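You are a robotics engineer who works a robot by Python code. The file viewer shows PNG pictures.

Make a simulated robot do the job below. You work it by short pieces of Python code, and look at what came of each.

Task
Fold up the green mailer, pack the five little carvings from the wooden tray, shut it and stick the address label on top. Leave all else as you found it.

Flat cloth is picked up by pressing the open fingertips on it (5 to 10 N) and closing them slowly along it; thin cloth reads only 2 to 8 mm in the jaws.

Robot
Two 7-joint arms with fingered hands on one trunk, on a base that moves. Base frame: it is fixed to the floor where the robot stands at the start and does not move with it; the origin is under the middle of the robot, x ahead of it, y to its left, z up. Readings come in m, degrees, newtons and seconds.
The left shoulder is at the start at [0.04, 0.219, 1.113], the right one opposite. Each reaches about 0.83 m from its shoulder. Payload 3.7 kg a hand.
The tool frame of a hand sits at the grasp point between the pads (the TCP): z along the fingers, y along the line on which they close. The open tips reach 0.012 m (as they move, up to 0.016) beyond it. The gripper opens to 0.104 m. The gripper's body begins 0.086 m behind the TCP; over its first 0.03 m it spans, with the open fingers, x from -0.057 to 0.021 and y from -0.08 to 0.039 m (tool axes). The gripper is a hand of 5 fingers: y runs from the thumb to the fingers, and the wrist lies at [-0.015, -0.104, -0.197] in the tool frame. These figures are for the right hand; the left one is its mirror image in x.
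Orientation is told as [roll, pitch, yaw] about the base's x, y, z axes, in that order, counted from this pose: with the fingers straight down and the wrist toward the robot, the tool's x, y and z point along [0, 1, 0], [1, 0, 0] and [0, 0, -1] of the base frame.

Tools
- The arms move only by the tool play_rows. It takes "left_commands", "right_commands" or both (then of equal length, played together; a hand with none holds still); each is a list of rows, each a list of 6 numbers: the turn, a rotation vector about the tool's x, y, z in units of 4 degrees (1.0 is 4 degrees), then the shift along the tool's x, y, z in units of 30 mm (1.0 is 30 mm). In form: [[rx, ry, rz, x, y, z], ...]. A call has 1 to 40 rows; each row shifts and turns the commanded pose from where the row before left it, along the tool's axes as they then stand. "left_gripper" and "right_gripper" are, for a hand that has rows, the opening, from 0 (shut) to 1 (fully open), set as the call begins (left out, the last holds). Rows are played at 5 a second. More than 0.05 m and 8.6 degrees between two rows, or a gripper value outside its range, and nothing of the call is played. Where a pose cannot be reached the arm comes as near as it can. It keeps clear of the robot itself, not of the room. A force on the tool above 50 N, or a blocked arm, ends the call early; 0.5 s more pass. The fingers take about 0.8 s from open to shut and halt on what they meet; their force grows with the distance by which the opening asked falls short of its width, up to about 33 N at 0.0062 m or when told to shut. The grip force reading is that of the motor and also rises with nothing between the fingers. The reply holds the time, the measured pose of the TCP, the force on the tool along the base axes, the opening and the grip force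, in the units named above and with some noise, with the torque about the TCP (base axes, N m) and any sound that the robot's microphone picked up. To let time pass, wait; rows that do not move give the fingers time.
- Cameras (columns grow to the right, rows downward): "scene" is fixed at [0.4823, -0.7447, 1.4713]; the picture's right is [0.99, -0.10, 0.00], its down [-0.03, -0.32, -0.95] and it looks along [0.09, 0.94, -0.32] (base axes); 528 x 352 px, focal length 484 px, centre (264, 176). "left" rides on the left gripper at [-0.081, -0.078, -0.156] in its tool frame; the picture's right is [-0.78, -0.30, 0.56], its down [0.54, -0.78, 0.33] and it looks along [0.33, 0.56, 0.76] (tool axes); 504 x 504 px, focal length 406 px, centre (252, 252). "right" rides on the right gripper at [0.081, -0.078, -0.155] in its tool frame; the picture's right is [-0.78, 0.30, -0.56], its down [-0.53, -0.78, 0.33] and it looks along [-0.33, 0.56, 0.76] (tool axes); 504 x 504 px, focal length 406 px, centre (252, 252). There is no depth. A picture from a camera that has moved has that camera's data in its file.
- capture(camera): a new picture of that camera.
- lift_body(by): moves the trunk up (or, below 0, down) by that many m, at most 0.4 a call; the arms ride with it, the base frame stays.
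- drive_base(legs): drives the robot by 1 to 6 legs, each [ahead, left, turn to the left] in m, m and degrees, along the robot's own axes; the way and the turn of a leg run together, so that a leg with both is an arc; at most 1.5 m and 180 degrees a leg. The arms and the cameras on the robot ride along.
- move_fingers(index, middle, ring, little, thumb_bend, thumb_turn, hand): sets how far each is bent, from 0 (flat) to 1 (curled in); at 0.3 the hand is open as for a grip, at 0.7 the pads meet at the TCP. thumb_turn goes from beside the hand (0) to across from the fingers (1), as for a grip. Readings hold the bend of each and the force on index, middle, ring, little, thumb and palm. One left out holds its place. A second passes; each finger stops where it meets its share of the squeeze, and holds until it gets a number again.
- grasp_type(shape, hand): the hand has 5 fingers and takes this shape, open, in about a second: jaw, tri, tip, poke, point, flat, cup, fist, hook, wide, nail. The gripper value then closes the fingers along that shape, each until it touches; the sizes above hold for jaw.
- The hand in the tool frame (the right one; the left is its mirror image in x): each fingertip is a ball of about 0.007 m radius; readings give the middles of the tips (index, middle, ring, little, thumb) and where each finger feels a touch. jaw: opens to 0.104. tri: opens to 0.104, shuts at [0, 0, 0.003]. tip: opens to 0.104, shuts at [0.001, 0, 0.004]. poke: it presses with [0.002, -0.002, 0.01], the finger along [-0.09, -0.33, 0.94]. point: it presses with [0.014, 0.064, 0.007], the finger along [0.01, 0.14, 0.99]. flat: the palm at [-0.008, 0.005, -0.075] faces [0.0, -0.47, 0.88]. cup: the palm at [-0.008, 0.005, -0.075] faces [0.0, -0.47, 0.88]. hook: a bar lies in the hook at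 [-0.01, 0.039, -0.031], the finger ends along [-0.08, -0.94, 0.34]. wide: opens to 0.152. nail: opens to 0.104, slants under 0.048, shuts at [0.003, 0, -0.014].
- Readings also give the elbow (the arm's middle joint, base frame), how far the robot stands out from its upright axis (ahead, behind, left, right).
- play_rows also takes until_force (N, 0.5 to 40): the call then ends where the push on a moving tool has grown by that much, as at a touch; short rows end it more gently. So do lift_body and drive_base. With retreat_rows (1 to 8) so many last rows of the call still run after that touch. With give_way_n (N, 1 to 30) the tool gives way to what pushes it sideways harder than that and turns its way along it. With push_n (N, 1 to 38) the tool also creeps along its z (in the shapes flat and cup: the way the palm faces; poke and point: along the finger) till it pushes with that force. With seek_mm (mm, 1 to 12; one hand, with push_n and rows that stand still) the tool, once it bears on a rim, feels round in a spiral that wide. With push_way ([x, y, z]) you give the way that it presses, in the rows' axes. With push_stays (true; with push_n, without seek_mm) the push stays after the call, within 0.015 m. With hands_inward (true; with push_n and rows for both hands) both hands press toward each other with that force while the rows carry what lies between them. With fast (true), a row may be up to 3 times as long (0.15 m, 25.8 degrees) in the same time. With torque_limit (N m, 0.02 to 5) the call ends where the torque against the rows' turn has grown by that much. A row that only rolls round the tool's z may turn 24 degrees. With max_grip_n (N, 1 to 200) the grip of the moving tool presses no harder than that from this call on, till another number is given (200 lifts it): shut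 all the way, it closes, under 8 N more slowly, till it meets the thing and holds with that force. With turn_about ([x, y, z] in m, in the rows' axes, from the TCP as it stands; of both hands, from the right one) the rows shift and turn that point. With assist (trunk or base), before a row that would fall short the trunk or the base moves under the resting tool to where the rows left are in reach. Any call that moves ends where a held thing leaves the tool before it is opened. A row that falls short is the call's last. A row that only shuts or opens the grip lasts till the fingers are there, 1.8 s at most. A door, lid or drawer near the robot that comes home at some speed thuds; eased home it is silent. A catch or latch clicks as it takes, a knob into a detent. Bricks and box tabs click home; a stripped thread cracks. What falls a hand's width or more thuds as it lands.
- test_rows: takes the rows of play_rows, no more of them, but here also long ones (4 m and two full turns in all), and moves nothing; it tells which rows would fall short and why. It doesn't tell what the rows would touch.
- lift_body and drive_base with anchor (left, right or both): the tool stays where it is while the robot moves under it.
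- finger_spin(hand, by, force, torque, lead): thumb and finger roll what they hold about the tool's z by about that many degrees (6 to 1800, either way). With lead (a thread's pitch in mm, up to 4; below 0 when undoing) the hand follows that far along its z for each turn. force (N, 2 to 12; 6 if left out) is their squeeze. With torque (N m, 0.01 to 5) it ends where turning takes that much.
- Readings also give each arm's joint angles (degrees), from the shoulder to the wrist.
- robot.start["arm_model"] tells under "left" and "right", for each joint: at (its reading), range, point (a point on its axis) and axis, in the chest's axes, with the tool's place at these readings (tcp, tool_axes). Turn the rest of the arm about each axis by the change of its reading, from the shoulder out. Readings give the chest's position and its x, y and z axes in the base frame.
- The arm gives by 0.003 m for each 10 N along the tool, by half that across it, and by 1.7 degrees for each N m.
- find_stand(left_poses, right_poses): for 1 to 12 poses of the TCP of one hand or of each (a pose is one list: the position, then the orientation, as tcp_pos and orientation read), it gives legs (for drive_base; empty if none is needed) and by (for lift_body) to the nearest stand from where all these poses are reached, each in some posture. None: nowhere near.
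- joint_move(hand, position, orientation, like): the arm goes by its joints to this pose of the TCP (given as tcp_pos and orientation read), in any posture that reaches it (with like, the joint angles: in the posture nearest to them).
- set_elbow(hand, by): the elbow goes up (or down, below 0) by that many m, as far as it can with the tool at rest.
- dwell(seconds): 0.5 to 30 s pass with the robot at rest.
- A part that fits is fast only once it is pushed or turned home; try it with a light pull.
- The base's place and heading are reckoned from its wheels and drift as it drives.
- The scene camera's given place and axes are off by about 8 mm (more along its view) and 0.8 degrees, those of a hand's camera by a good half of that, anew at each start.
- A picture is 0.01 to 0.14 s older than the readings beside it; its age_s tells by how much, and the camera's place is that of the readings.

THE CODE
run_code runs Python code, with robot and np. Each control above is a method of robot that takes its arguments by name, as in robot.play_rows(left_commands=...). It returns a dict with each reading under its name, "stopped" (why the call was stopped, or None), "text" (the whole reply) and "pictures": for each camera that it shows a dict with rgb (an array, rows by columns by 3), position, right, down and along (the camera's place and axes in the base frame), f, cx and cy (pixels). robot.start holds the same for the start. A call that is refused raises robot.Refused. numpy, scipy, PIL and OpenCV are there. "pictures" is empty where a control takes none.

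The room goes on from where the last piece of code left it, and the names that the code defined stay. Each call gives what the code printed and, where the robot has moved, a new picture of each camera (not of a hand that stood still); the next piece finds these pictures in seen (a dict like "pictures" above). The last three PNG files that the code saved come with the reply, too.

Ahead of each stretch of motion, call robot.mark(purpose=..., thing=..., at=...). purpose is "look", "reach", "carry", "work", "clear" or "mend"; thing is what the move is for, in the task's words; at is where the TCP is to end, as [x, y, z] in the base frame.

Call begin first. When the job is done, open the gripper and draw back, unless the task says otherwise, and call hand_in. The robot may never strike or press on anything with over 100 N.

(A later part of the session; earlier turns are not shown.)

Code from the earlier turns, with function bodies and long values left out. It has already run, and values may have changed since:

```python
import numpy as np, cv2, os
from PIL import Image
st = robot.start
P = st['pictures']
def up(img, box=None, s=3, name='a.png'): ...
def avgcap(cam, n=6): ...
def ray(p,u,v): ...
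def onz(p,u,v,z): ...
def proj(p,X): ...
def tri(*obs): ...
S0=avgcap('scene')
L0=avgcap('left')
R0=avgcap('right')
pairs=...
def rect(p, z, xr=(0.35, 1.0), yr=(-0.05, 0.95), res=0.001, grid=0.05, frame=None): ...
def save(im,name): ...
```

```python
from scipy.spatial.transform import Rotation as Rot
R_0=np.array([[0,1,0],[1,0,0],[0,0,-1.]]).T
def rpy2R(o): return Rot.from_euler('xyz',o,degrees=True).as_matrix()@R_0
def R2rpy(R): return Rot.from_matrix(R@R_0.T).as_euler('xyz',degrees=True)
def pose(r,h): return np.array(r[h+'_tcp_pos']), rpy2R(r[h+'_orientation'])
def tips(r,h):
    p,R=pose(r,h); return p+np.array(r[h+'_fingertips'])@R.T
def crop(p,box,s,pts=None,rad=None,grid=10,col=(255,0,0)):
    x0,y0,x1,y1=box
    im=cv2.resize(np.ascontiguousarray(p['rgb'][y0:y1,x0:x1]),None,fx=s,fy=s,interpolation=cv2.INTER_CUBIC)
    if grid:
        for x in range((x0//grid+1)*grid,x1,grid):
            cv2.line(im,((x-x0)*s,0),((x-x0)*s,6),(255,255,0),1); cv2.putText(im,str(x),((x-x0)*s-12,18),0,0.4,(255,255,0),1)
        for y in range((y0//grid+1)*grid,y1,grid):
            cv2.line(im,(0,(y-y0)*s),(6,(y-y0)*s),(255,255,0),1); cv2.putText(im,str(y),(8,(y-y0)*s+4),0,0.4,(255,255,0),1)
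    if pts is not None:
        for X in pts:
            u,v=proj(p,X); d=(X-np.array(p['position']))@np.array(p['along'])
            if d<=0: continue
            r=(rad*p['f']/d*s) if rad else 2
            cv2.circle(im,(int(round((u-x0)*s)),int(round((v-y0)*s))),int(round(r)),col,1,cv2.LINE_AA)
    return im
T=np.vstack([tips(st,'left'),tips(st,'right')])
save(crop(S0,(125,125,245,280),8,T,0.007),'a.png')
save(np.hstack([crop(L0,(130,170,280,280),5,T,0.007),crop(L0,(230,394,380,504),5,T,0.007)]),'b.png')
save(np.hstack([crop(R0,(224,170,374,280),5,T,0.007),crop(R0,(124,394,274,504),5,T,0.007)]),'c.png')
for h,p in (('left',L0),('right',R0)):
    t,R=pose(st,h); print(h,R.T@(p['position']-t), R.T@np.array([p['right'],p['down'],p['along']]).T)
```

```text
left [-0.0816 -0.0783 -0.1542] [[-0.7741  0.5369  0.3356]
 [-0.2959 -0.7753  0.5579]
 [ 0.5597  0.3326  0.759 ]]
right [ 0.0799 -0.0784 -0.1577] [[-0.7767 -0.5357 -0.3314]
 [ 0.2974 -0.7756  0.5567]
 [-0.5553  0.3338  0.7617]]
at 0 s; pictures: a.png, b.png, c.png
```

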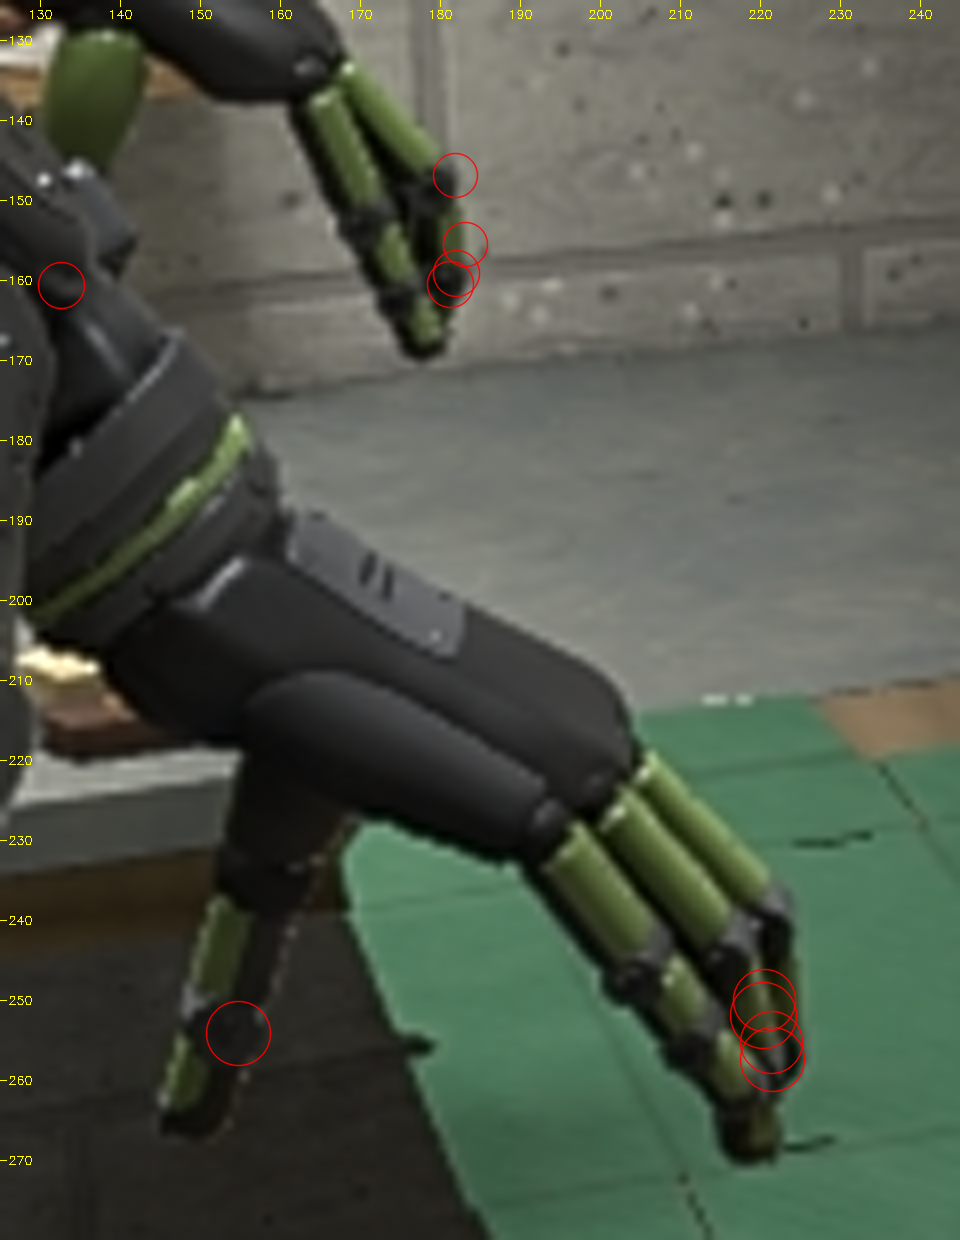

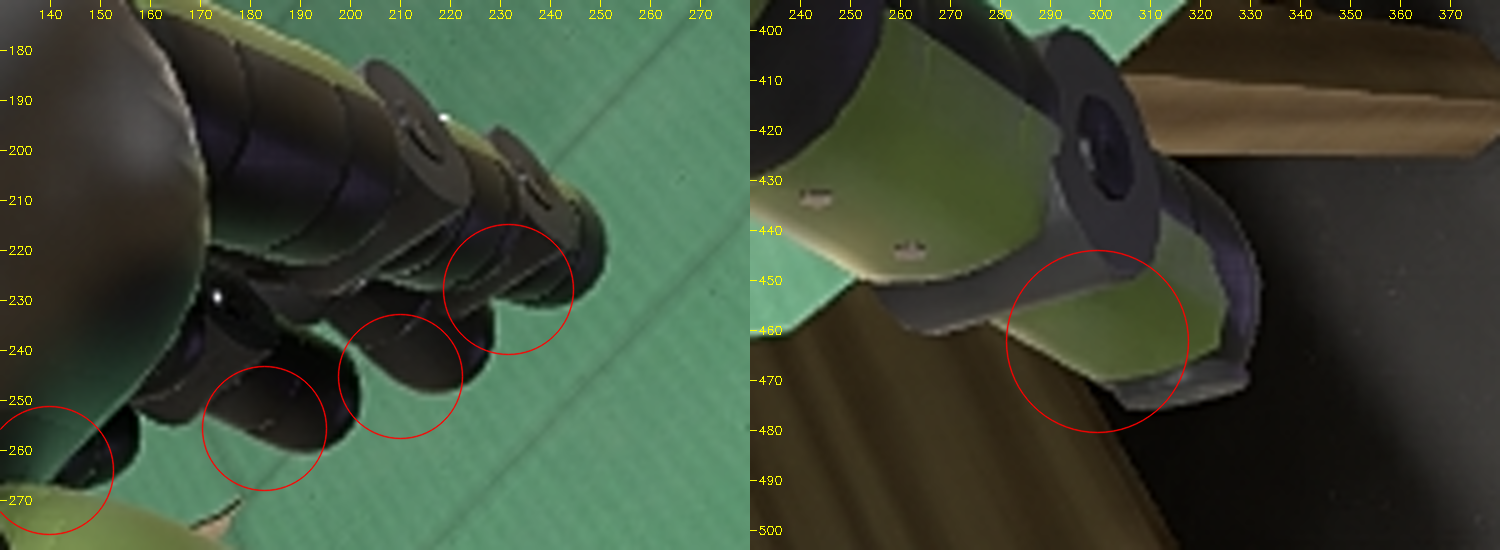

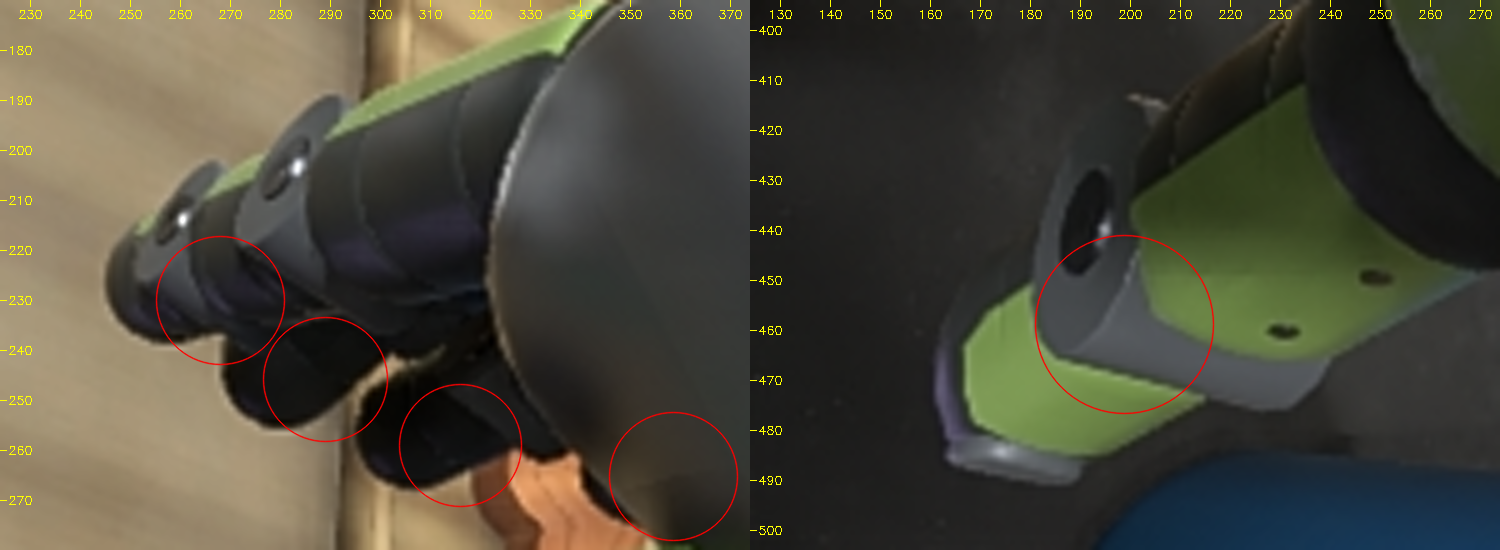

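```python
def enh(im,g=1.6):
    f=im.astype(np.float32); m=cv2.GaussianBlur(f,(0,0),25); return np.clip(m+(f-m)*g,0,255).astype(np.uint8)
save(enh(crop(L0,(270,95,480,275),7)),'a.png')
save(enh(crop(L0,(140,90,350,305),6)),'b.png')
save(enh(crop(L0,(130,280,430,490),5)),'c.png')
```

```text
at 0 s; pictures: a.png, b.png, c.png
```

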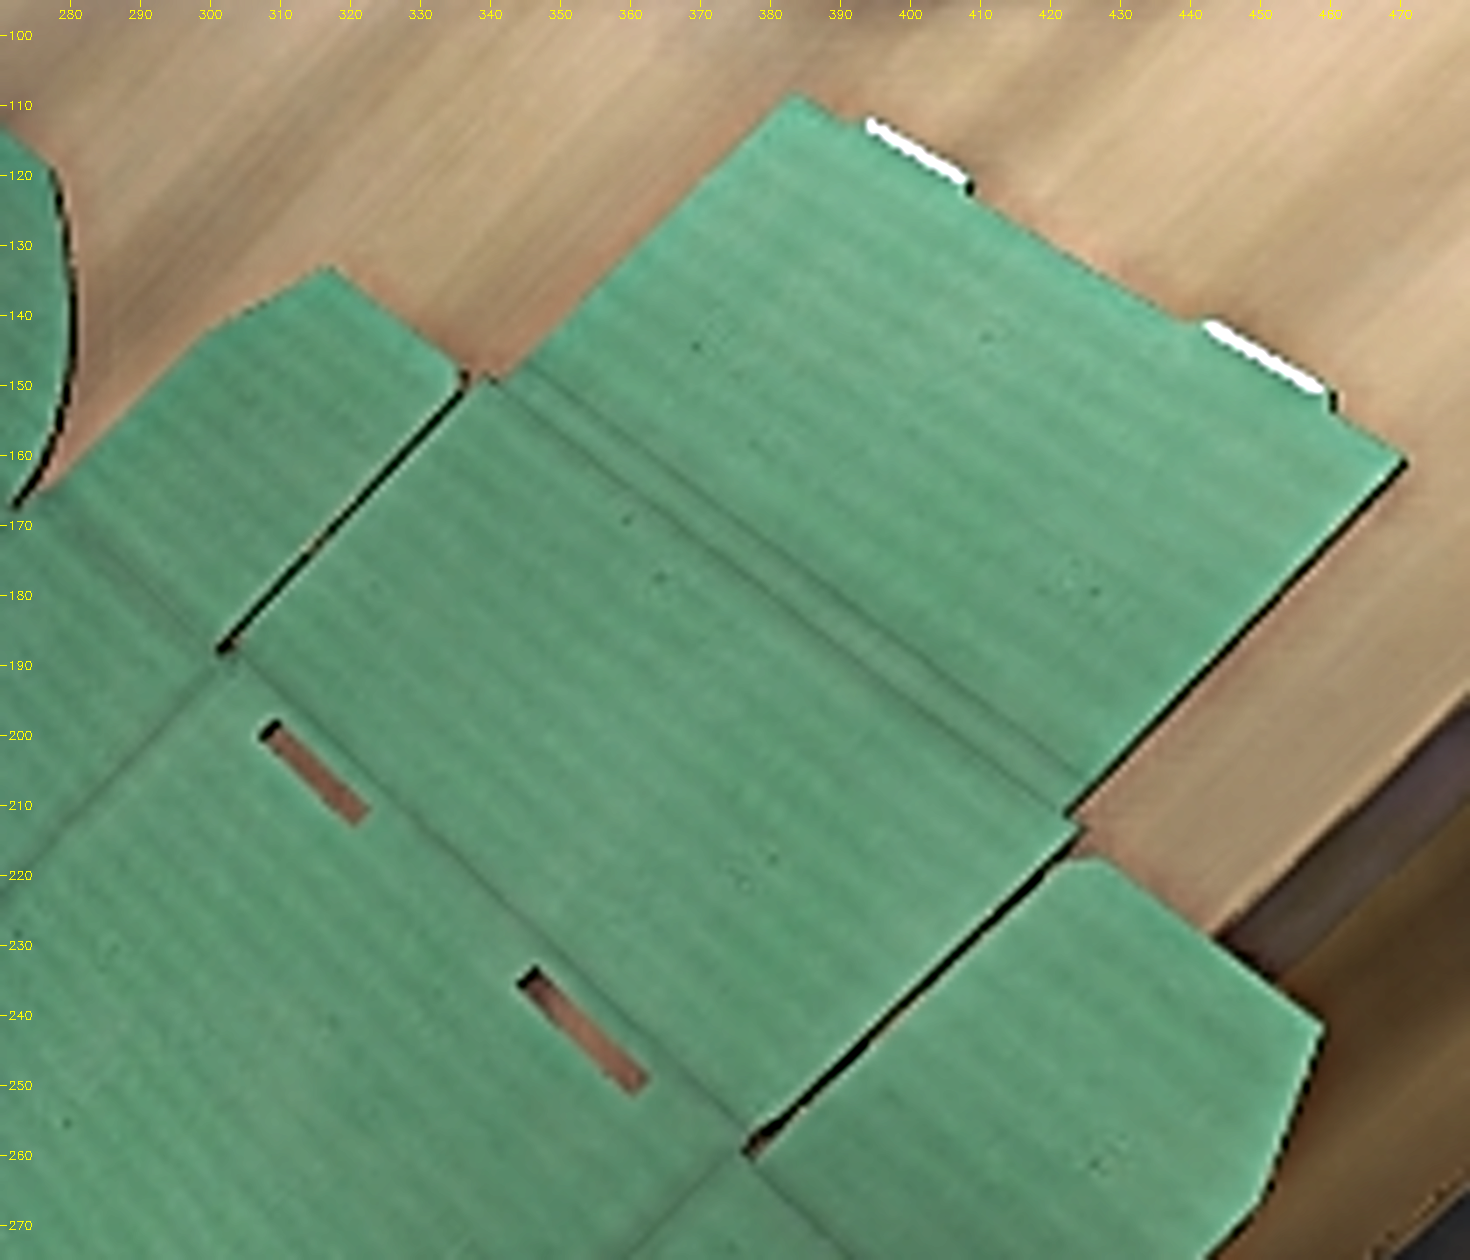

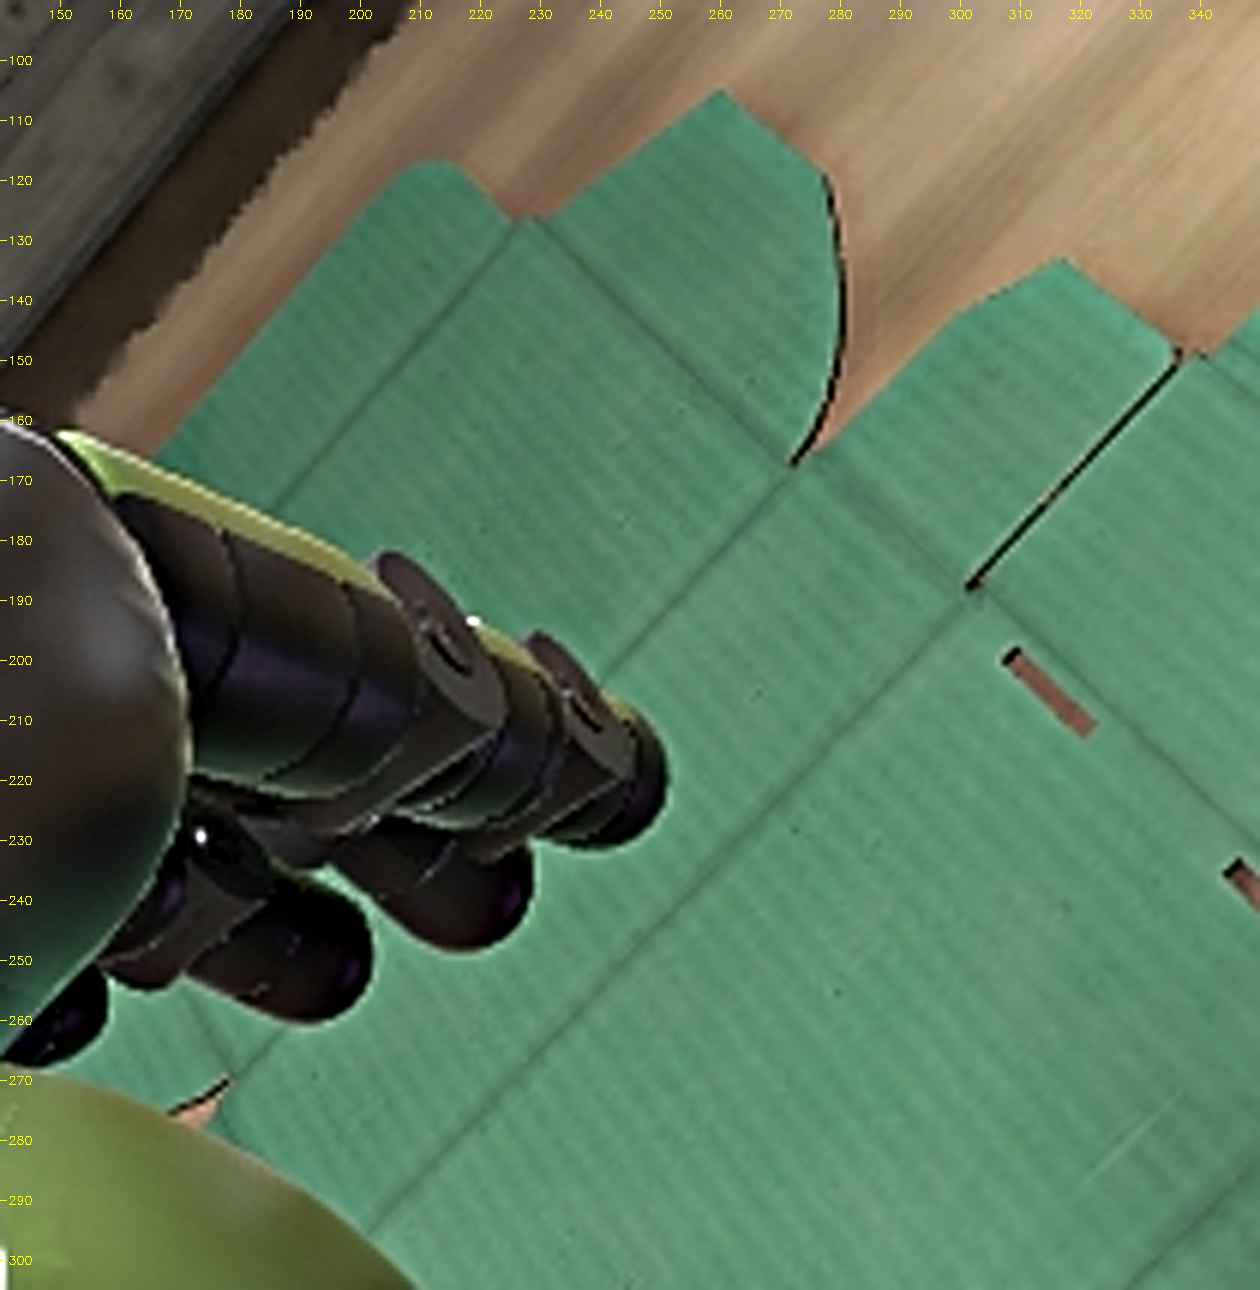

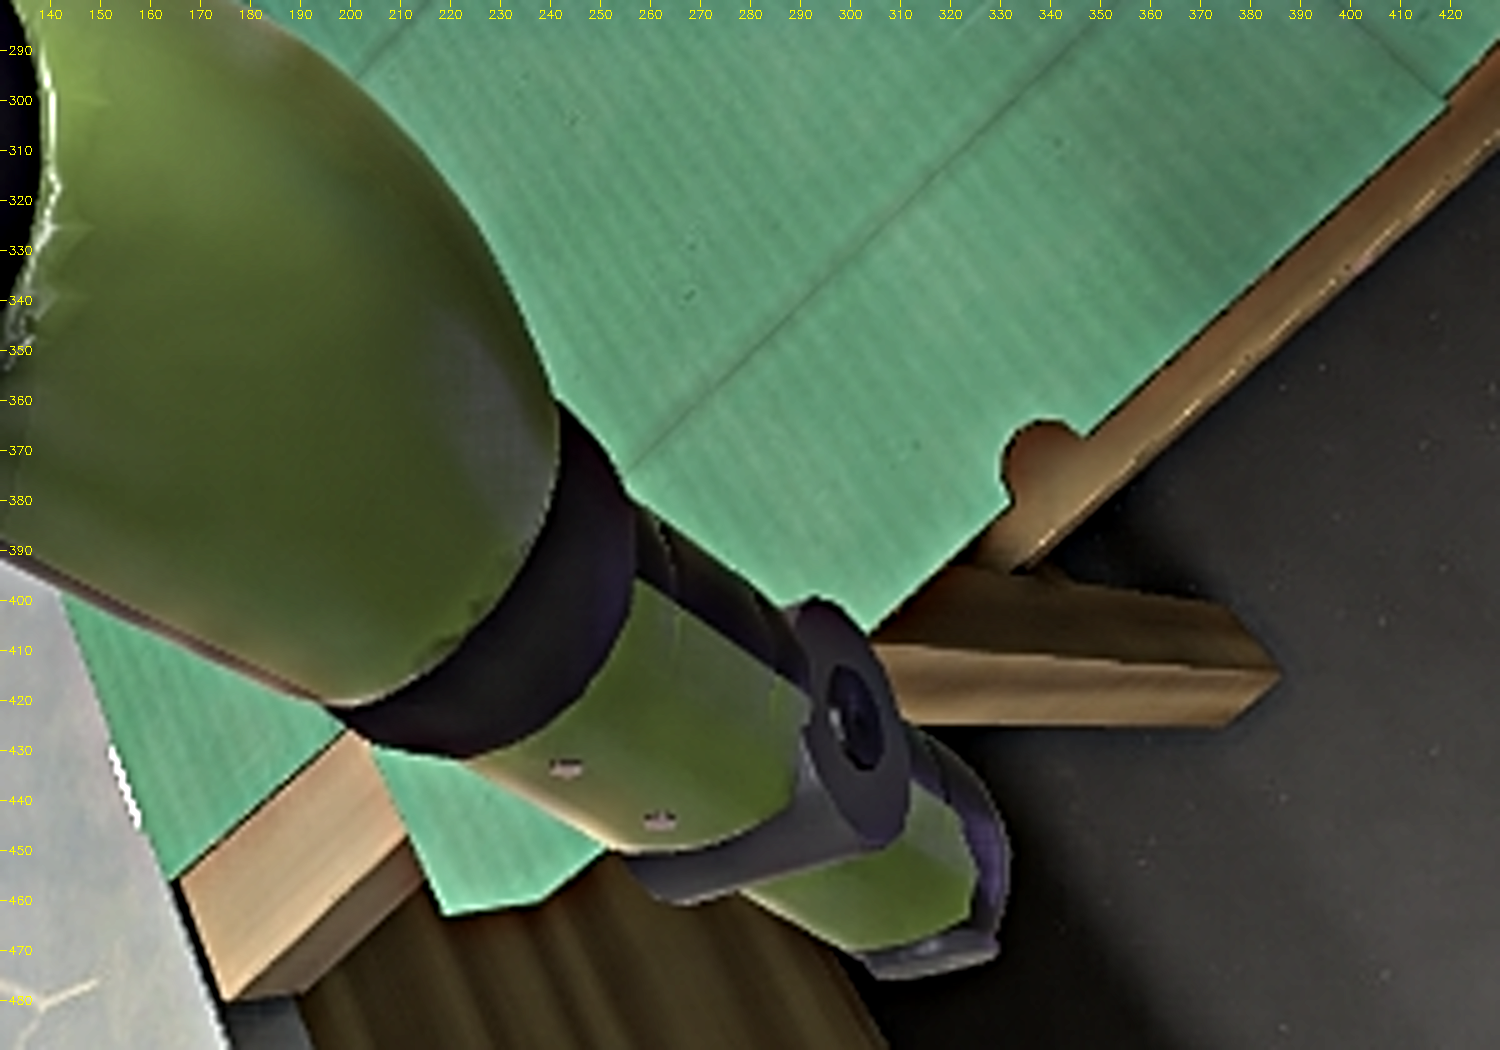

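```python
from scipy.optimize import least_squares
def corr(p,c):
    q=dict(p); M=np.array([p['right'],p['down'],p['along']]).T
    M2=M@Rot.from_rotvec(c[3:6]).as_matrix()
    q['position']=np.array(p['position'])+M@c[:3]; q['right'],q['down'],q['along']=M2.T
    return q
obsL={'inB_R':(383.6,108.1),'inF_R':(470.7,160.4),'otF_R':(424.4,212.7),'otB_R':(339.4,148.6),'bF_R':(376.8,259.4),'bB_R':(303.7,188.6),'eF_R':(459.1,241.6),'eB_R':(316.6,132.9),
'sF_R':(353.3,242.1),'sB_R':(314.9,205.3),'tF_R':(450.7,146.1),'tB_R':(400.9,116.4),'dt_R':(260,105),'lF_R':(229.2,125.8),'lB_R':(272.3,167.7),'lB_L':(178.5,269.3),
'inF_L':(164.2,455.8),'eF_L':(218.8,463),'ft_R':(419.6,300.8),'n_R':(347.4,367.2),'n_L':(332.2,380.4),'tF_L':(155,437.2)}
obsS={'inF_R':(228.5,301.2),'inB_R':(284.7,290.2),'bF_R':(210.5,272.5),'bB_R':(266.8,262.2),'bB_L':(240.3,228.2),'lB_R':(289.3,256.8),'lB_L':(262.3,226),'lF_R':(336.5,248),'lF_L':(306.3,220.2),
'dt_R':(338,259),'dt_L':(290.5,214.2),'inB_L':(227.2,211.8),'eF_R':(196.7,289.3),'tF_R':(241.3,299),'tB_R':(273.3,292.5),'tB_L':(215.8,212.5),'sB_R':(252.7,263.7),'sB_L':(229.2,230.2)}
free={'lab_nl':{'S':(278.3,275.5),'L':(1270/3,135/3),'R':(162/3,182/3)},'lab_fl':{'S':(324.3,267),'L':(1064/3,49/3)},'lab_fr':{'S':(340.2,283.7),'R':(495/3,83/3)},'lab_nr':{'S':(291.3,294.3),'R':(421/3,319/3)},
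'd_bnr':{'S':(309.2,325.3),'R':(426/3,398/3)},'d_bnl':{'L':(1213/3,271/3),'R':(88/3,230/3)},'d_tfr':{'S':(356,287),'R':(558/3,75/3)},'d_tfl':{'S':(330.3,263),'L':(993/3,72/3)},'d_tnr':{'S':(308.8,297),'R':(499/3,277/3)},'d_tnl':{'L':(1160/3,153/3),'R':(122/3,66/3)}}
names=sorted({k.split('_')[0] for k in list(obsL)+list(obsS)}); fn=list(free)
def Rz(a): return Rot.from_euler('z',a,degrees=True).as_matrix()
cams0={'S':S0,'L':L0,'R':R0}
TL,TR=tips(st,'left'),tips(st,'right')
tipobs=[('L',TL[0],(238.5,219),3),('L',TL[1],(216.5,236),3),('L',TL[2],(190,248.5),3),('L',TL[4],(314,456),5),('R',TR[0],(257.5,226),3),('R',TR[1],(280.5,243.5),3),('R',TR[2],(307,255.5),3),('R',TR[4],(180,470),5),
('S',TL[0],(178,167),1),('S',TR[4],(149,263),1),('S',TR[2],(218.5,266.5),1)]
o0=np.array([0.515,0.51,0.84])
x0=[0]*18+[0.515,0.51,0.84,14]
for n in names:
    k=n+'_R'; X=Rz(14).T@(onz(L0,*obsL[k],0.84)-o0); x0+=[X[0],-X[1]]
for n in fn: x0+=list(tri(*[(cams0[c],*uv) for c,uv in free[n].items()])[0])
x0=np.array(x0,float)
def unpack(x):
    C={k:corr(cams0[k],x[6*i:6*i+6]) for i,k in enumerate('SLR')}
    B={n:x[22+2*i:24+2*i] for i,n in enumerate(names)}; j=22+2*len(names)
    F={n:x[j+3*i:j+3*i+3] for i,n in enumerate(fn)}
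    return C,x[18:21],x[21],B,F
def res(x):
    C,o,a,B,F=unpack(x); R=Rz(a); r=[]
    for c,ob,sg in (('L',obsL,0.5),('S',obsS,0.5)):
        for k,uv in ob.items():
            n,s=k.split('_'); X=o+R@np.array([B[n][0],B[n][1]*(1 if s=='L' else -1),0]); r+=list((proj(C[c],X)-uv)/sg)
    for n in fn:
        for c,uv in free[n].items(): r+=list((proj(C[c],F[n])-uv)/(0.5 if n[0]=='l' else 1.0))
    for c,X,uv,sg in tipobs: r+=list((proj(C[c],X)-uv)/sg)
    r+=list(x[0:3]/np.array([.008,.008,.014]))+list(x[3:6]/0.012)
    for i in (6,12): r+=list(x[i:i+3]/0.004)+list(x[i+3:i+6]/0.007)
    r+=[(B['bF'][0]+B['bB'][0])/1e-4,(B['inF'][0]+B['inB'][0])/5e-4,(B['inF'][1]-B['inB'][1])/3e-4,(B['otF'][1]-B['otB'][1])/3e-4,(B['lF'][1]-B['lB'][1])/5e-4,(F['d_bnr'][2]-o[2]+0.002)/0.002,(F['d_bnl'][2]-o[2]+0.002)/0.002]
    return np.array(r)
sol=least_squares(res,x0,x_scale='jac'); x=sol.x
C,o,a,B,F=unpack(x); cov=np.linalg.inv(sol.jac.T@sol.jac)
print('rms',np.sqrt(np.mean(sol.fun**2)),'o',o,a,'sd',np.sqrt(np.diag(cov))[18:22]); print(x[:18].reshape(3,6))
for n in names: print(n,B[n])
for n in fn: print(n,F[n],Rz(a).T@(F[n]-o))
print(np.round(sol.fun,1))
CAL={'scene':x[0:6].copy(),'left':x[6:12].copy(),'right':x[12:18].copy()}
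fr=(o,Rz(a))
save(enh(rect(C['L'],0,xr=(-0.17,0.38),yr=(-0.3,0.3),res=0.0005,frame=fr)),'a.png')
```

```text
rms 0.6141976357096226 o [0.5101 0.5117 0.8514] 13.896503972695953 sd [0.0018 0.0016 0.0019 0.1994]
[[ 0.0016 -0.0033  0.0161  0.011   0.0044  0.0013]
 [-0.0036  0.0038 -0.0001 -0.0022 -0.0002  0.0065]
 [ 0.0053  0.0009  0.0051 -0.0002  0.0013  0.0031]]
bB [0.0762 0.1174]
bF [-0.0762  0.1164]
dt [0.2646 0.1662]
eB [0.1281 0.1859]
eF [-0.1264  0.1869]
ft [-0.1439  0.1157]
inB [0.0699 0.2609]
inF [-0.0695  0.2609]
lB [0.1463 0.1077]
lF [0.2917 0.1075]
n [-0.1445  0.0113]
otB [0.0774 0.1882]
otF [-0.0759  0.1883]
sB [0.0401 0.1118]
sF [-0.0394  0.1119]
tB [0.0399 0.2633]
tF [-0.0394  0.2634]
lab_nl [0.6155 0.215  0.9242] [ 0.031  -0.3133  0.0728]
lab_fl [0.7268 0.2432 0.925 ] [ 0.1458 -0.3126  0.0736]
lab_fr [0.7449 0.1684 0.9245] [ 0.1454 -0.3895  0.0731]
lab_nr [0.6342 0.1407 0.9231] [ 0.0313 -0.3899  0.0717]
d_bnr [0.6719 0.1293 0.8508] [ 0.0652 -0.41   -0.0007]
d_bnl [0.6447 0.2436 0.8504] [ 0.0663 -0.2925 -0.0011]
d_tfr [0.7758 0.1549 0.9222] [ 0.1722 -0.4101  0.0708]
d_tfl [0.7483 0.2684 0.9228] [ 0.1727 -0.2934  0.0714]
d_tnr [0.6701 0.1298 0.9228] [ 0.0636 -0.4091  0.0714]
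d_tnl [0.644  0.2437 0.9224] [ 0.0656 -0.2922  0.071 ]
[-0.1  0.6  0.3  0.6 -0.3  0.4  0.4 -0.5 -0.5 -0.9 -1.4 -1.4  0.8 -0.   0.   0.  -0.  -0.   0.5  0.3  0.6 -0.1  0.8  0.6  0.   0.3 -1.  -0.4 -0.3  0.3  0.4
  0.6 -0.6  0.7  0.6 -0.6 -0.  -0.  -0.5 -0.1  0.   0.5  0.4 -0.7 -0.1 -0.6  0.  -0.6 -0.1 -1.2 -0.7  0.3  0.  -0.2  0.2 -0.5  0.8  0.3  0.9  0.6 -2.1 -0.6
  0.6  0.3 -0.3  0.3 -2.7 -0.1  0.8 -0.1  0.   0.1  0.   0.4  2.3  0.3  0.4 -0.2  0.7  0.5 -1.   1.4 -0.4 -0.6 -0.1 -0.1 -0.1  0.2 -0.1 -0.1 -0.1  0.1  0.
 -0.1  0.2 -0.3 -0.1  0.1  0.1  0.8 -0.2 -0.1 -0.2  0.5  0.3  0.1 -0.1  0.2  0.  -0.1  0.5 -0.7  0.4  0.3  0.6 -0.8 -0.2  0.5  0.4  0.4  0.2 -0.3 -0.1  0.3
 -0.   0.5 -0.3 -0.1 -0.8 -1.1  0.2  0.6 -0.2  0.2  0.2  0.6  0.7 -1.3 -0.7  0.   0.4  0.1 -0.9 -0.1  0.2 -0.4  1.2  0.9  0.4  0.1 -0.9  1.  -0.  -0.3 -0.
  0.9  1.3  0.2  1.3 -0.   0.2  0.4 -0.2  0.9 -0.2  0.3 -0.4  0.7  0.5]
at 0 s; pictures: a.png
```

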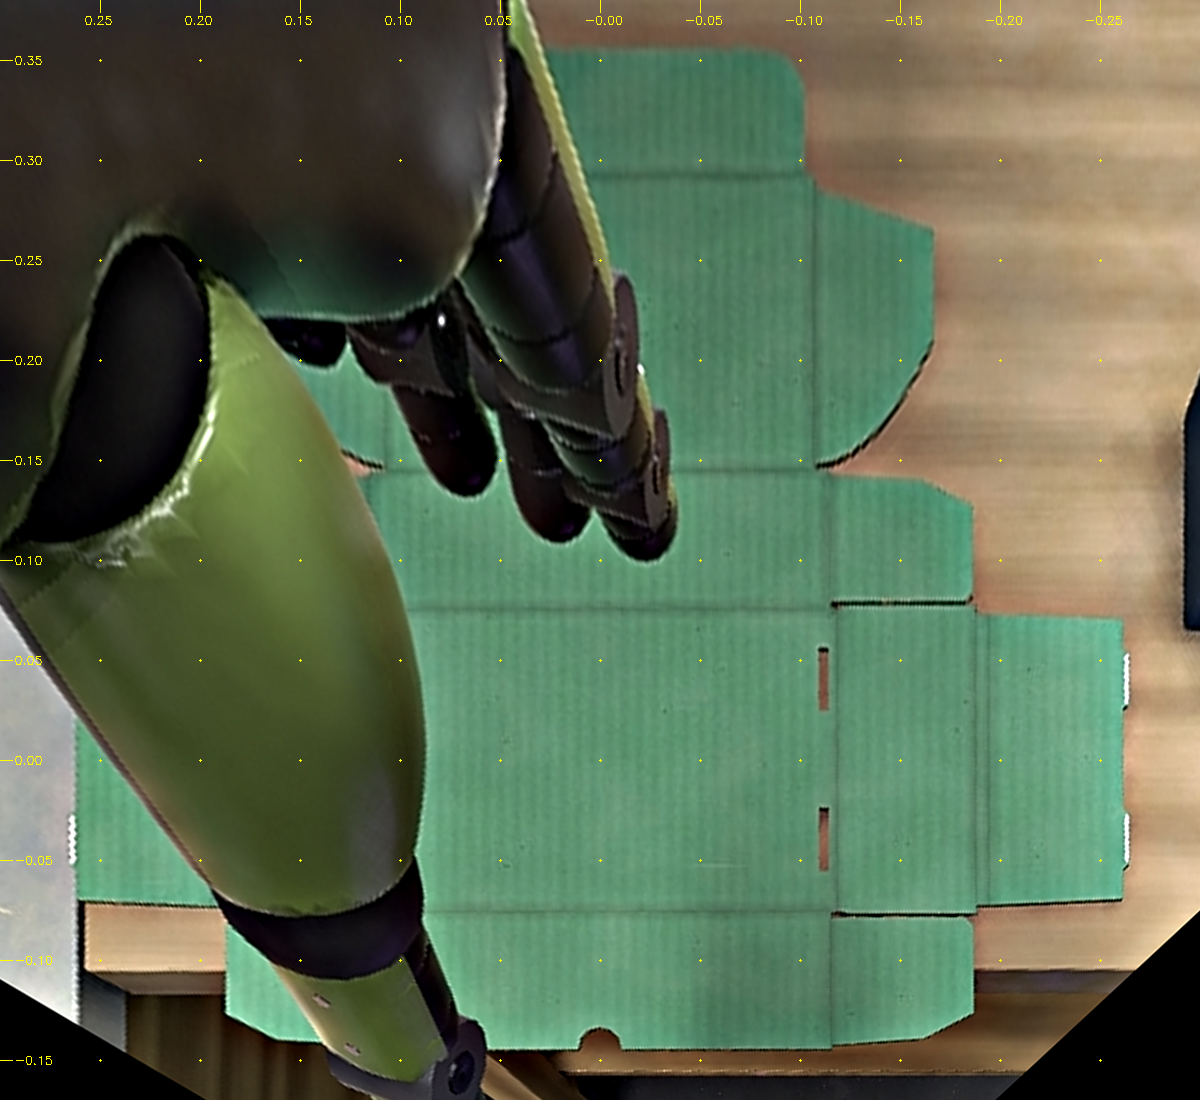

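```python
O0=o.copy(); A0=a; RB=Rz(a)
def tob(X): return (np.asarray(X)-O0)@RB
for z in (0.2,0.3,0.4,0.6):
    print(z,[np.round(onz(C['R'],u,v,z)[:2],3).tolist() for u,v in ((195,502),(210,490),(235,486),(300,490),(380,500),(410,496))])
print('left leg foot',[tob(onz(C['L'],u,v,0)) for u,v in ((386,415),(375,425),(375,401))])
print('right leg foot',[tob(onz(C['R'],u,v,0)) for u,v in ((175,377),(186,380),(177,362))])
print('robot in box frame',tob([0,0,0]))
# card plane: box frame
print('card BR', tri((C['S'],295+665/8,45+1125/8),(C['S'],295+665/8+0.001,45+1125/8))[0] if False else '')
for nm,s,l in (('fa bl',(295+421/8,45+950/8),(228/3,211/3)),('fa br',(295+572/8,45+1037/8),(362/3,36/3)),('fa tl',(295+461/8,45+777/8),(92/3,103/3)),('lab bl',(295+495/8,45+969/8),(269/3,125/3)),('lab br',(295+543/8,45+991/8),(309/3,65/3))):
    X,e=tri((C['S'],*s),(C['L'],*l)); print(nm,tob(X),e)
p1=tri((C['S'],295+421/8,45+950/8),(C['L'],228/3,211/3))[0]; p3=tri((C['S'],295+461/8,45+777/8),(C['L'],92/3,103/3))[0]
ey=RB[:,1]; ex=p3-p1; ex-=ey*(ex@ey); ex/=np.linalg.norm(ex); Rc=np.array([ex,ey,np.cross(ex,ey)]).T
print(RB.T@ex)
i1=rect(C['L'],0,xr=(-0.03,0.16),yr=(-0.2,0.25),res=0.0004,frame=(p1,Rc),grid=0)
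i2=rect(C['S'],0,xr=(-0.03,0.36),yr=(-0.2,0.25),res=0.0004,frame=(p1,Rc),grid=0)
save(np.vstack([i2,i1]),'a.png')
```

```text
0.2 [[0.386, -0.43], [0.421, -0.459], [0.451, -0.526], [0.506, -0.736], [0.577, -1.061], [0.631, -1.203]]
0.3 [[0.382, -0.376], [0.414, -0.403], [0.441, -0.463], [0.491, -0.653], [0.554, -0.946], [0.603, -1.074]]
0.4 [[0.379, -0.323], [0.407, -0.347], [0.431, -0.4], [0.475, -0.57], [0.532, -0.831], [0.576, -0.945]]
0.6 [[0.372, -0.217], [0.393, -0.235], [0.411, -0.275], [0.445, -0.403], [0.488, -0.601], [0.521, -0.688]]
left leg foot [array([-0.0384,  0.1874, -0.8514]), array([-0.0397,  0.2324, -0.8514]), array([ 0.01  ,  0.1875, -0.8514])]
right leg foot [array([-0.0381, -0.8581, -0.8514]), array([-0.0401, -0.8966, -0.8514]), array([ 0.0077, -0.8556, -0.8514])]
robot in box frame [-0.6181 -0.3742 -0.8514]
card BR 
fa bl [ 0.3645 -0.0145  0.2146] [0.0009195184365672095, 0.0009195184365675852]
fa br [ 0.3641 -0.1189  0.2134] [0.0006841788557876226, 0.0006841788557874212]
fa tl [ 0.3769 -0.0148  0.2795] [0.0003505872719531135, 0.0003505872719529073]
lab bl [ 0.3691 -0.0588  0.2203] [0.00019689415431766417, 0.00019689415431757055]
lab br [ 0.3683 -0.0924  0.2221] [0.00017034693010901396, 0.0001703469301088347]
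[ 0.1878 -0.      0.9822]
at 0 s; pictures: a.png
```

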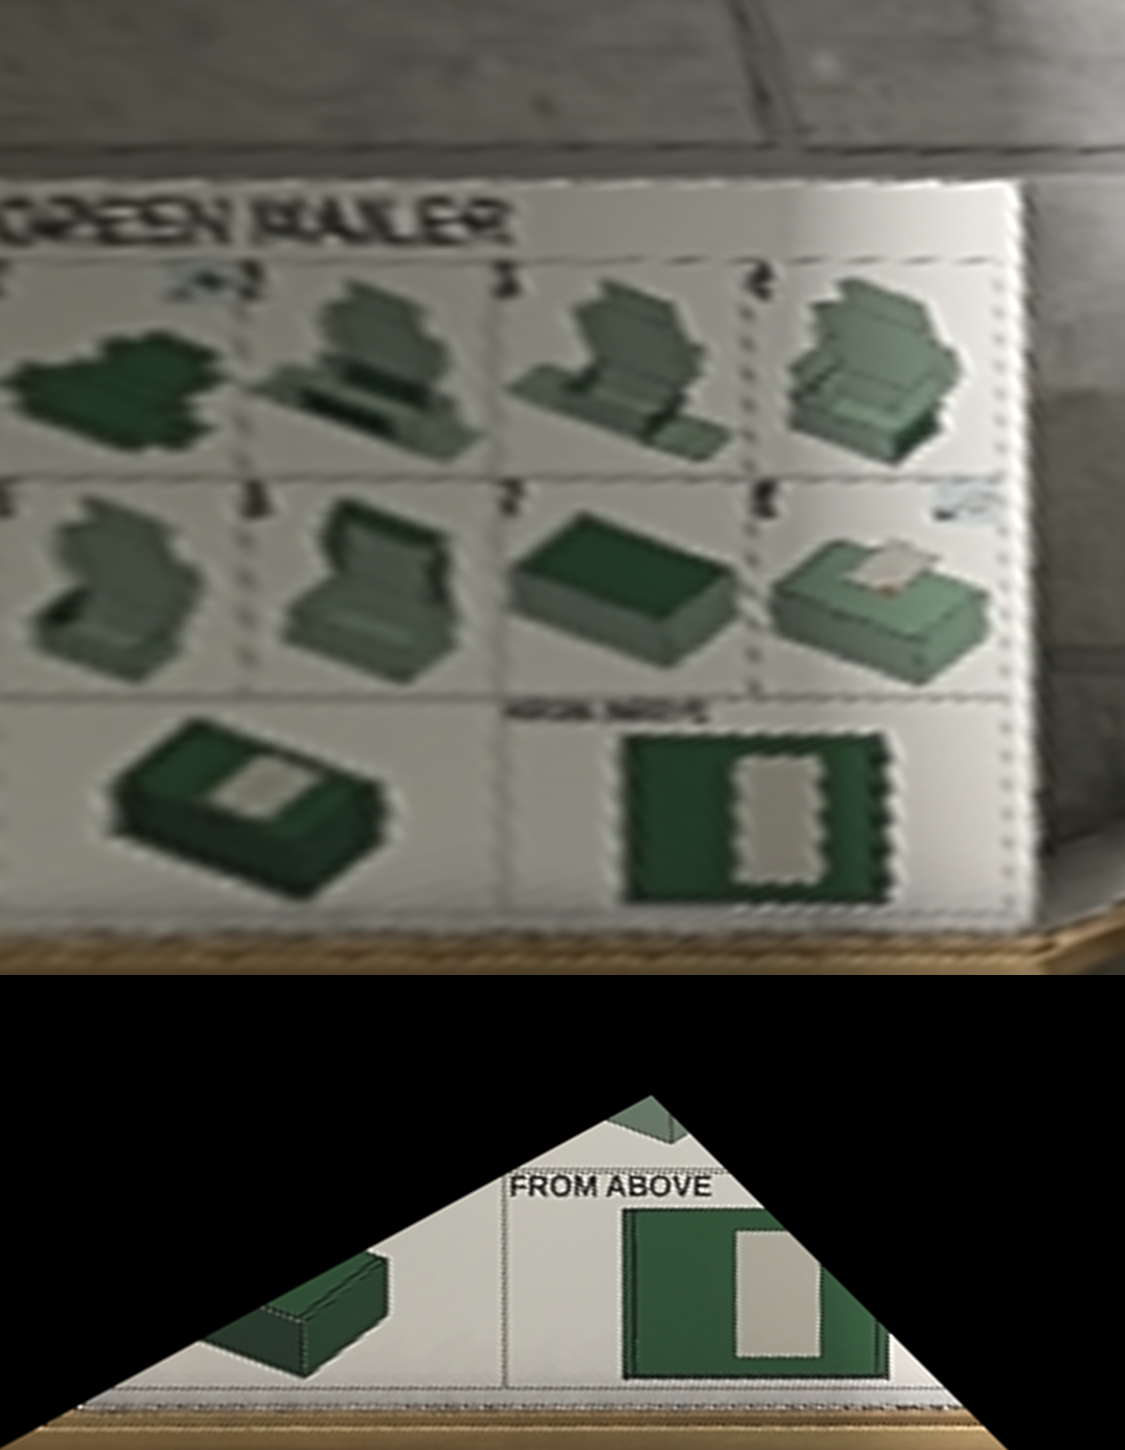

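```python
tR,RR=pose(st,'right'); tL,RL=pose(st,'left')
# side views of the hands, rectified onto the tool's y-z plane
def toolview(p,t,R,xoff,res=0.0004):
    M=np.array([-R[:,2],-R[:,1],np.cross(-R[:,2],-R[:,1])]).T
    return rect(p,0,xr=(-0.03,0.26),yr=(-0.1,0.17),res=res,grid=0.02,frame=(t+R[:,0]*xoff,M))
def gam(im,g=0.6): return (255*(im/255.)**g).astype(np.uint8)
save(gam(np.hstack([toolview(C['S'],tR,RR,-0.025),toolview(C['S'],tL,RL,-0.006)])),'a.png')
AM=st['arm_model']
def fk(h,q,full=False):
    m=AM[h]; R=np.eye(3); t=np.zeros(3); pts=[]; axs=[]
    for i in range(7):
        p=R@np.array(m['point'][i])+t; ax=R@np.array(m['axis'][i]); ax/=np.linalg.norm(ax); pts.append(p); axs.append(ax)
        Q=Rot.from_rotvec(ax*np.radians(q[i]-m['at'][i])).as_matrix(); R=Q@R; t=Q@(t-p)+p
    X=R@np.array(m['tcp'])+t; T=R@np.array(m['tool_axes']).T
    return (X,T,np.array(pts),np.array(axs)) if full else (X,T)
for h in ('left','right'):
    X,T,pts,axs=fk(h,AM[h]['at'],True); print(h,X,np.linalg.norm(pts[3]-pts[1]),np.linalg.norm(pts[5]-pts[3]),T.T@(pts[5]-X))
    X,T,pts,axs=fk(h,[0,0,0,2,0,0,0],True); print(pts,X)
print(robot.find_stand(right_poses=[[0.9,-0.1,0.87,0,0,14]],left_poses=[[0.45,0.5,0.9,0,0,14]])['text'])
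```

```text
left [0.3337 0.4016 0.0211] 0.3178913965491989 0.2934987052782346 [ 0.015  -0.1044 -0.1973]
[[ 0.039   0.1483  0.0009]
 [ 0.039   0.2168  0.0011]
 [ 0.0391  0.217  -0.0941]
 [ 0.0593  0.2174 -0.3162]
 [ 0.0428  0.2177 -0.4105]
 [ 0.0499  0.2181 -0.6095]
 [ 0.0518  0.2182 -0.6645]] [ 0.0225  0.2036 -0.831 ]
right [ 0.4226  0.0362 -0.044 ] 0.3178388585431303 0.29353667573235204 [-0.015  -0.1045 -0.1973]
[[ 0.039  -0.1529  0.0003]
 [ 0.039  -0.2214  0.0001]
 [ 0.0391 -0.2212 -0.095 ]
 [ 0.0593 -0.2208 -0.3171]
 [ 0.0427 -0.2205 -0.4114]
 [ 0.0498 -0.2201 -0.6104]
 [ 0.0518 -0.2199 -0.6654]] [ 0.0225 -0.2046 -0.832 ]
legs: [[0.3, 0.0, 0.0]]
by: 0.0
at 0 s; pictures: scene, a.png
```

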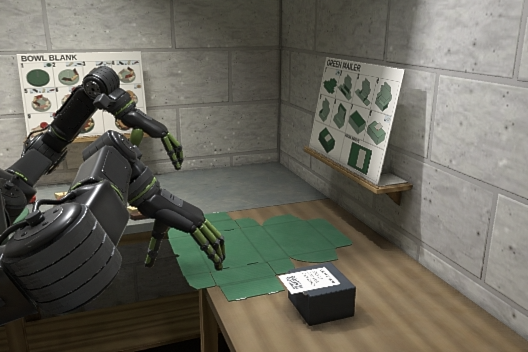

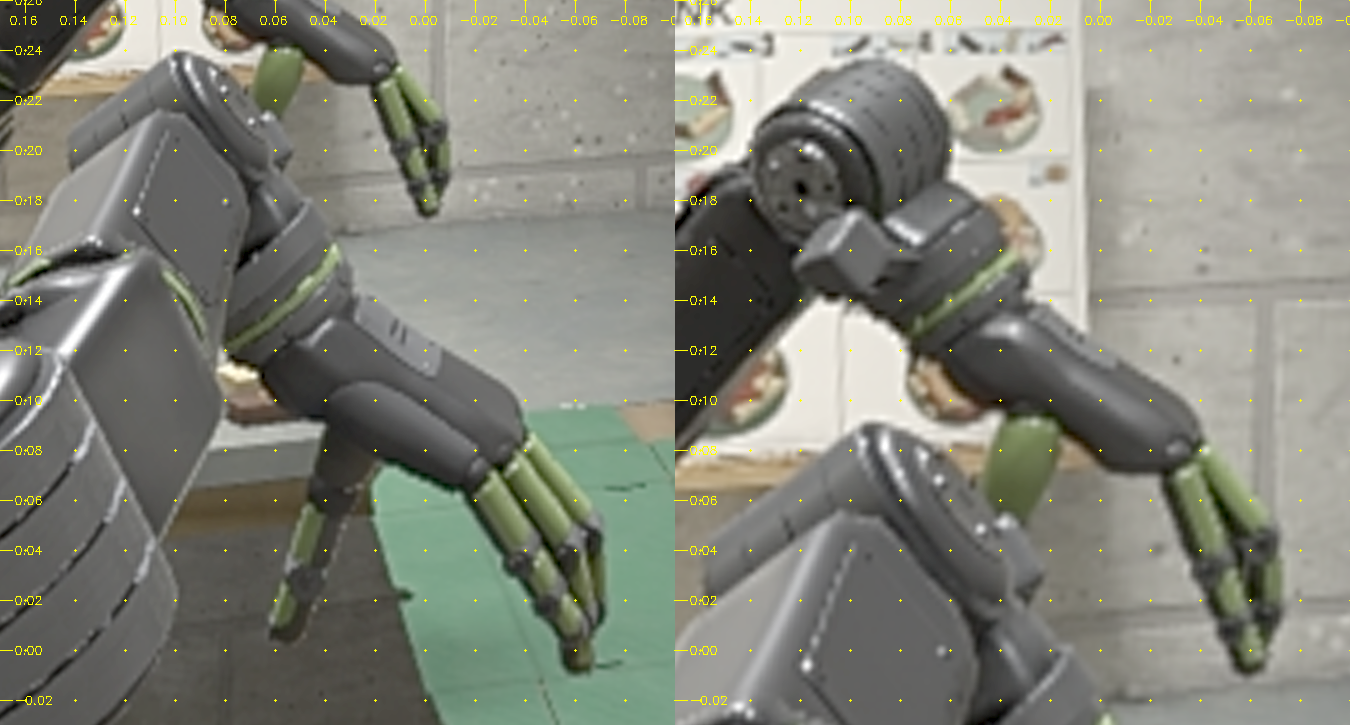

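```python
robot.mark(purpose='reach',thing='green mailer',at=[0.40,0.42,0.87])
r=robot.grasp_type(shape='flat',hand='right')
print(r['text'])
S1=corr(avgcap('scene',4),CAL['scene']); R1=corr(avgcap('right',3),CAL['right'])
tR,RR=pose(r,'right')
save(gam(np.hstack([toolview(S1,tR,RR,-0.02,0.0005), cv2.resize(R1['rgb'],(580,580))])),'a.png')
```

```text
time: 0.9
left_tcp_pos: [0.3358, 0.407, 1.1311]
left_orientation: [-0.2, 0.1, 0.1]
left_force: [-0.4, 0.1, -0.6]
left_ft_torque: [-0.02, 0.0, 0.04]
left_grip_width: 0.1038
left_grasp_force: 0.1
left_shape: jaw
left_bend: [0.3, 0.3, 0.3, 0.3, 0.3, 0.97]
left_finger forces: [0.0, 0.0, 0.0, 0.0, 0.0, 0.1]
left_fingertips: [[-0.0061, 0.0581, 0.0026], [0.011, 0.0587, 0.0042], [0.0275, 0.0607, -0.0002], [0.0431, 0.0577, -0.0187], [0.0001, -0.0592, 0.0015]]
left_joint angles: [49.8, 91.8, -2.2, 117.5, 96.5, -98.6, 27.8]
left_elbow: [0.0476, 0.5354, 1.1328]
right_tcp_pos: [0.4247, 0.0405, 1.0664]
right_orientation: [-0.2, 0.1, 0.0]
right_force: [-0.6, -0.5, 0.2]
right_ft_torque: [0.05, -0.03, 0.03]
right_grip_width: 0.0
right_grasp_force: 0.0
right_shape: flat
right_bend: [0.0, 0.02, 0.03, 0.05, 0.34, 0.13]
right_finger forces: [0.0, 0.0, 0.1, 0.1, 0.0, 0.0]
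right_fingertips: [[0.012, 0.0959, -0.0239], [-0.0107, 0.1022, -0.0156], [-0.0314, 0.094, -0.0214], [-0.0531, 0.0723, -0.031], [0.0489, 0.0506, -0.0436]]
right_joint angles: [113.6, 12.6, -84.8, 105.9, -102.0, 95.7, -87.9]
right_elbow: [0.3251, -0.2687, 1.2398]
trunk travel left (down, up): [-0.35, 0.121]
robot x, y, heading: [-0.0005, -0.0022, -0.1]
stands out: [0.537, 0.374, 0.603, 0.319]
chest position: [0.0005, 0.002, 1.1117]
chest axes: [[1.0, 0.0, -0.0009], [0.0, 1.0, -0.0021], [0.0009, 0.0021, 1.0]]
Traceback (most recent call last):
  File "code9", line 7, in <module>
    save(gam(np.hstack([toolview(S1,tR,RR,-0.02,0.0005), cv2.resize(R1['rgb'],(580,580))])),'a.png')
             ~~~~~~~~~^^^^^^^^^^^^^^^^^^^^^^^^^^^^^^^^^^^^^^^^^^^^^^^^^^^^^^^^^^^^^^^^^^^^
ValueError: all the input array dimensions except for the concatenation axis must match exactly, but along dimension 0, the array at index 0 has size 581 and the array at index 1 has size 580
at 1 s; pictures: scene, right
```

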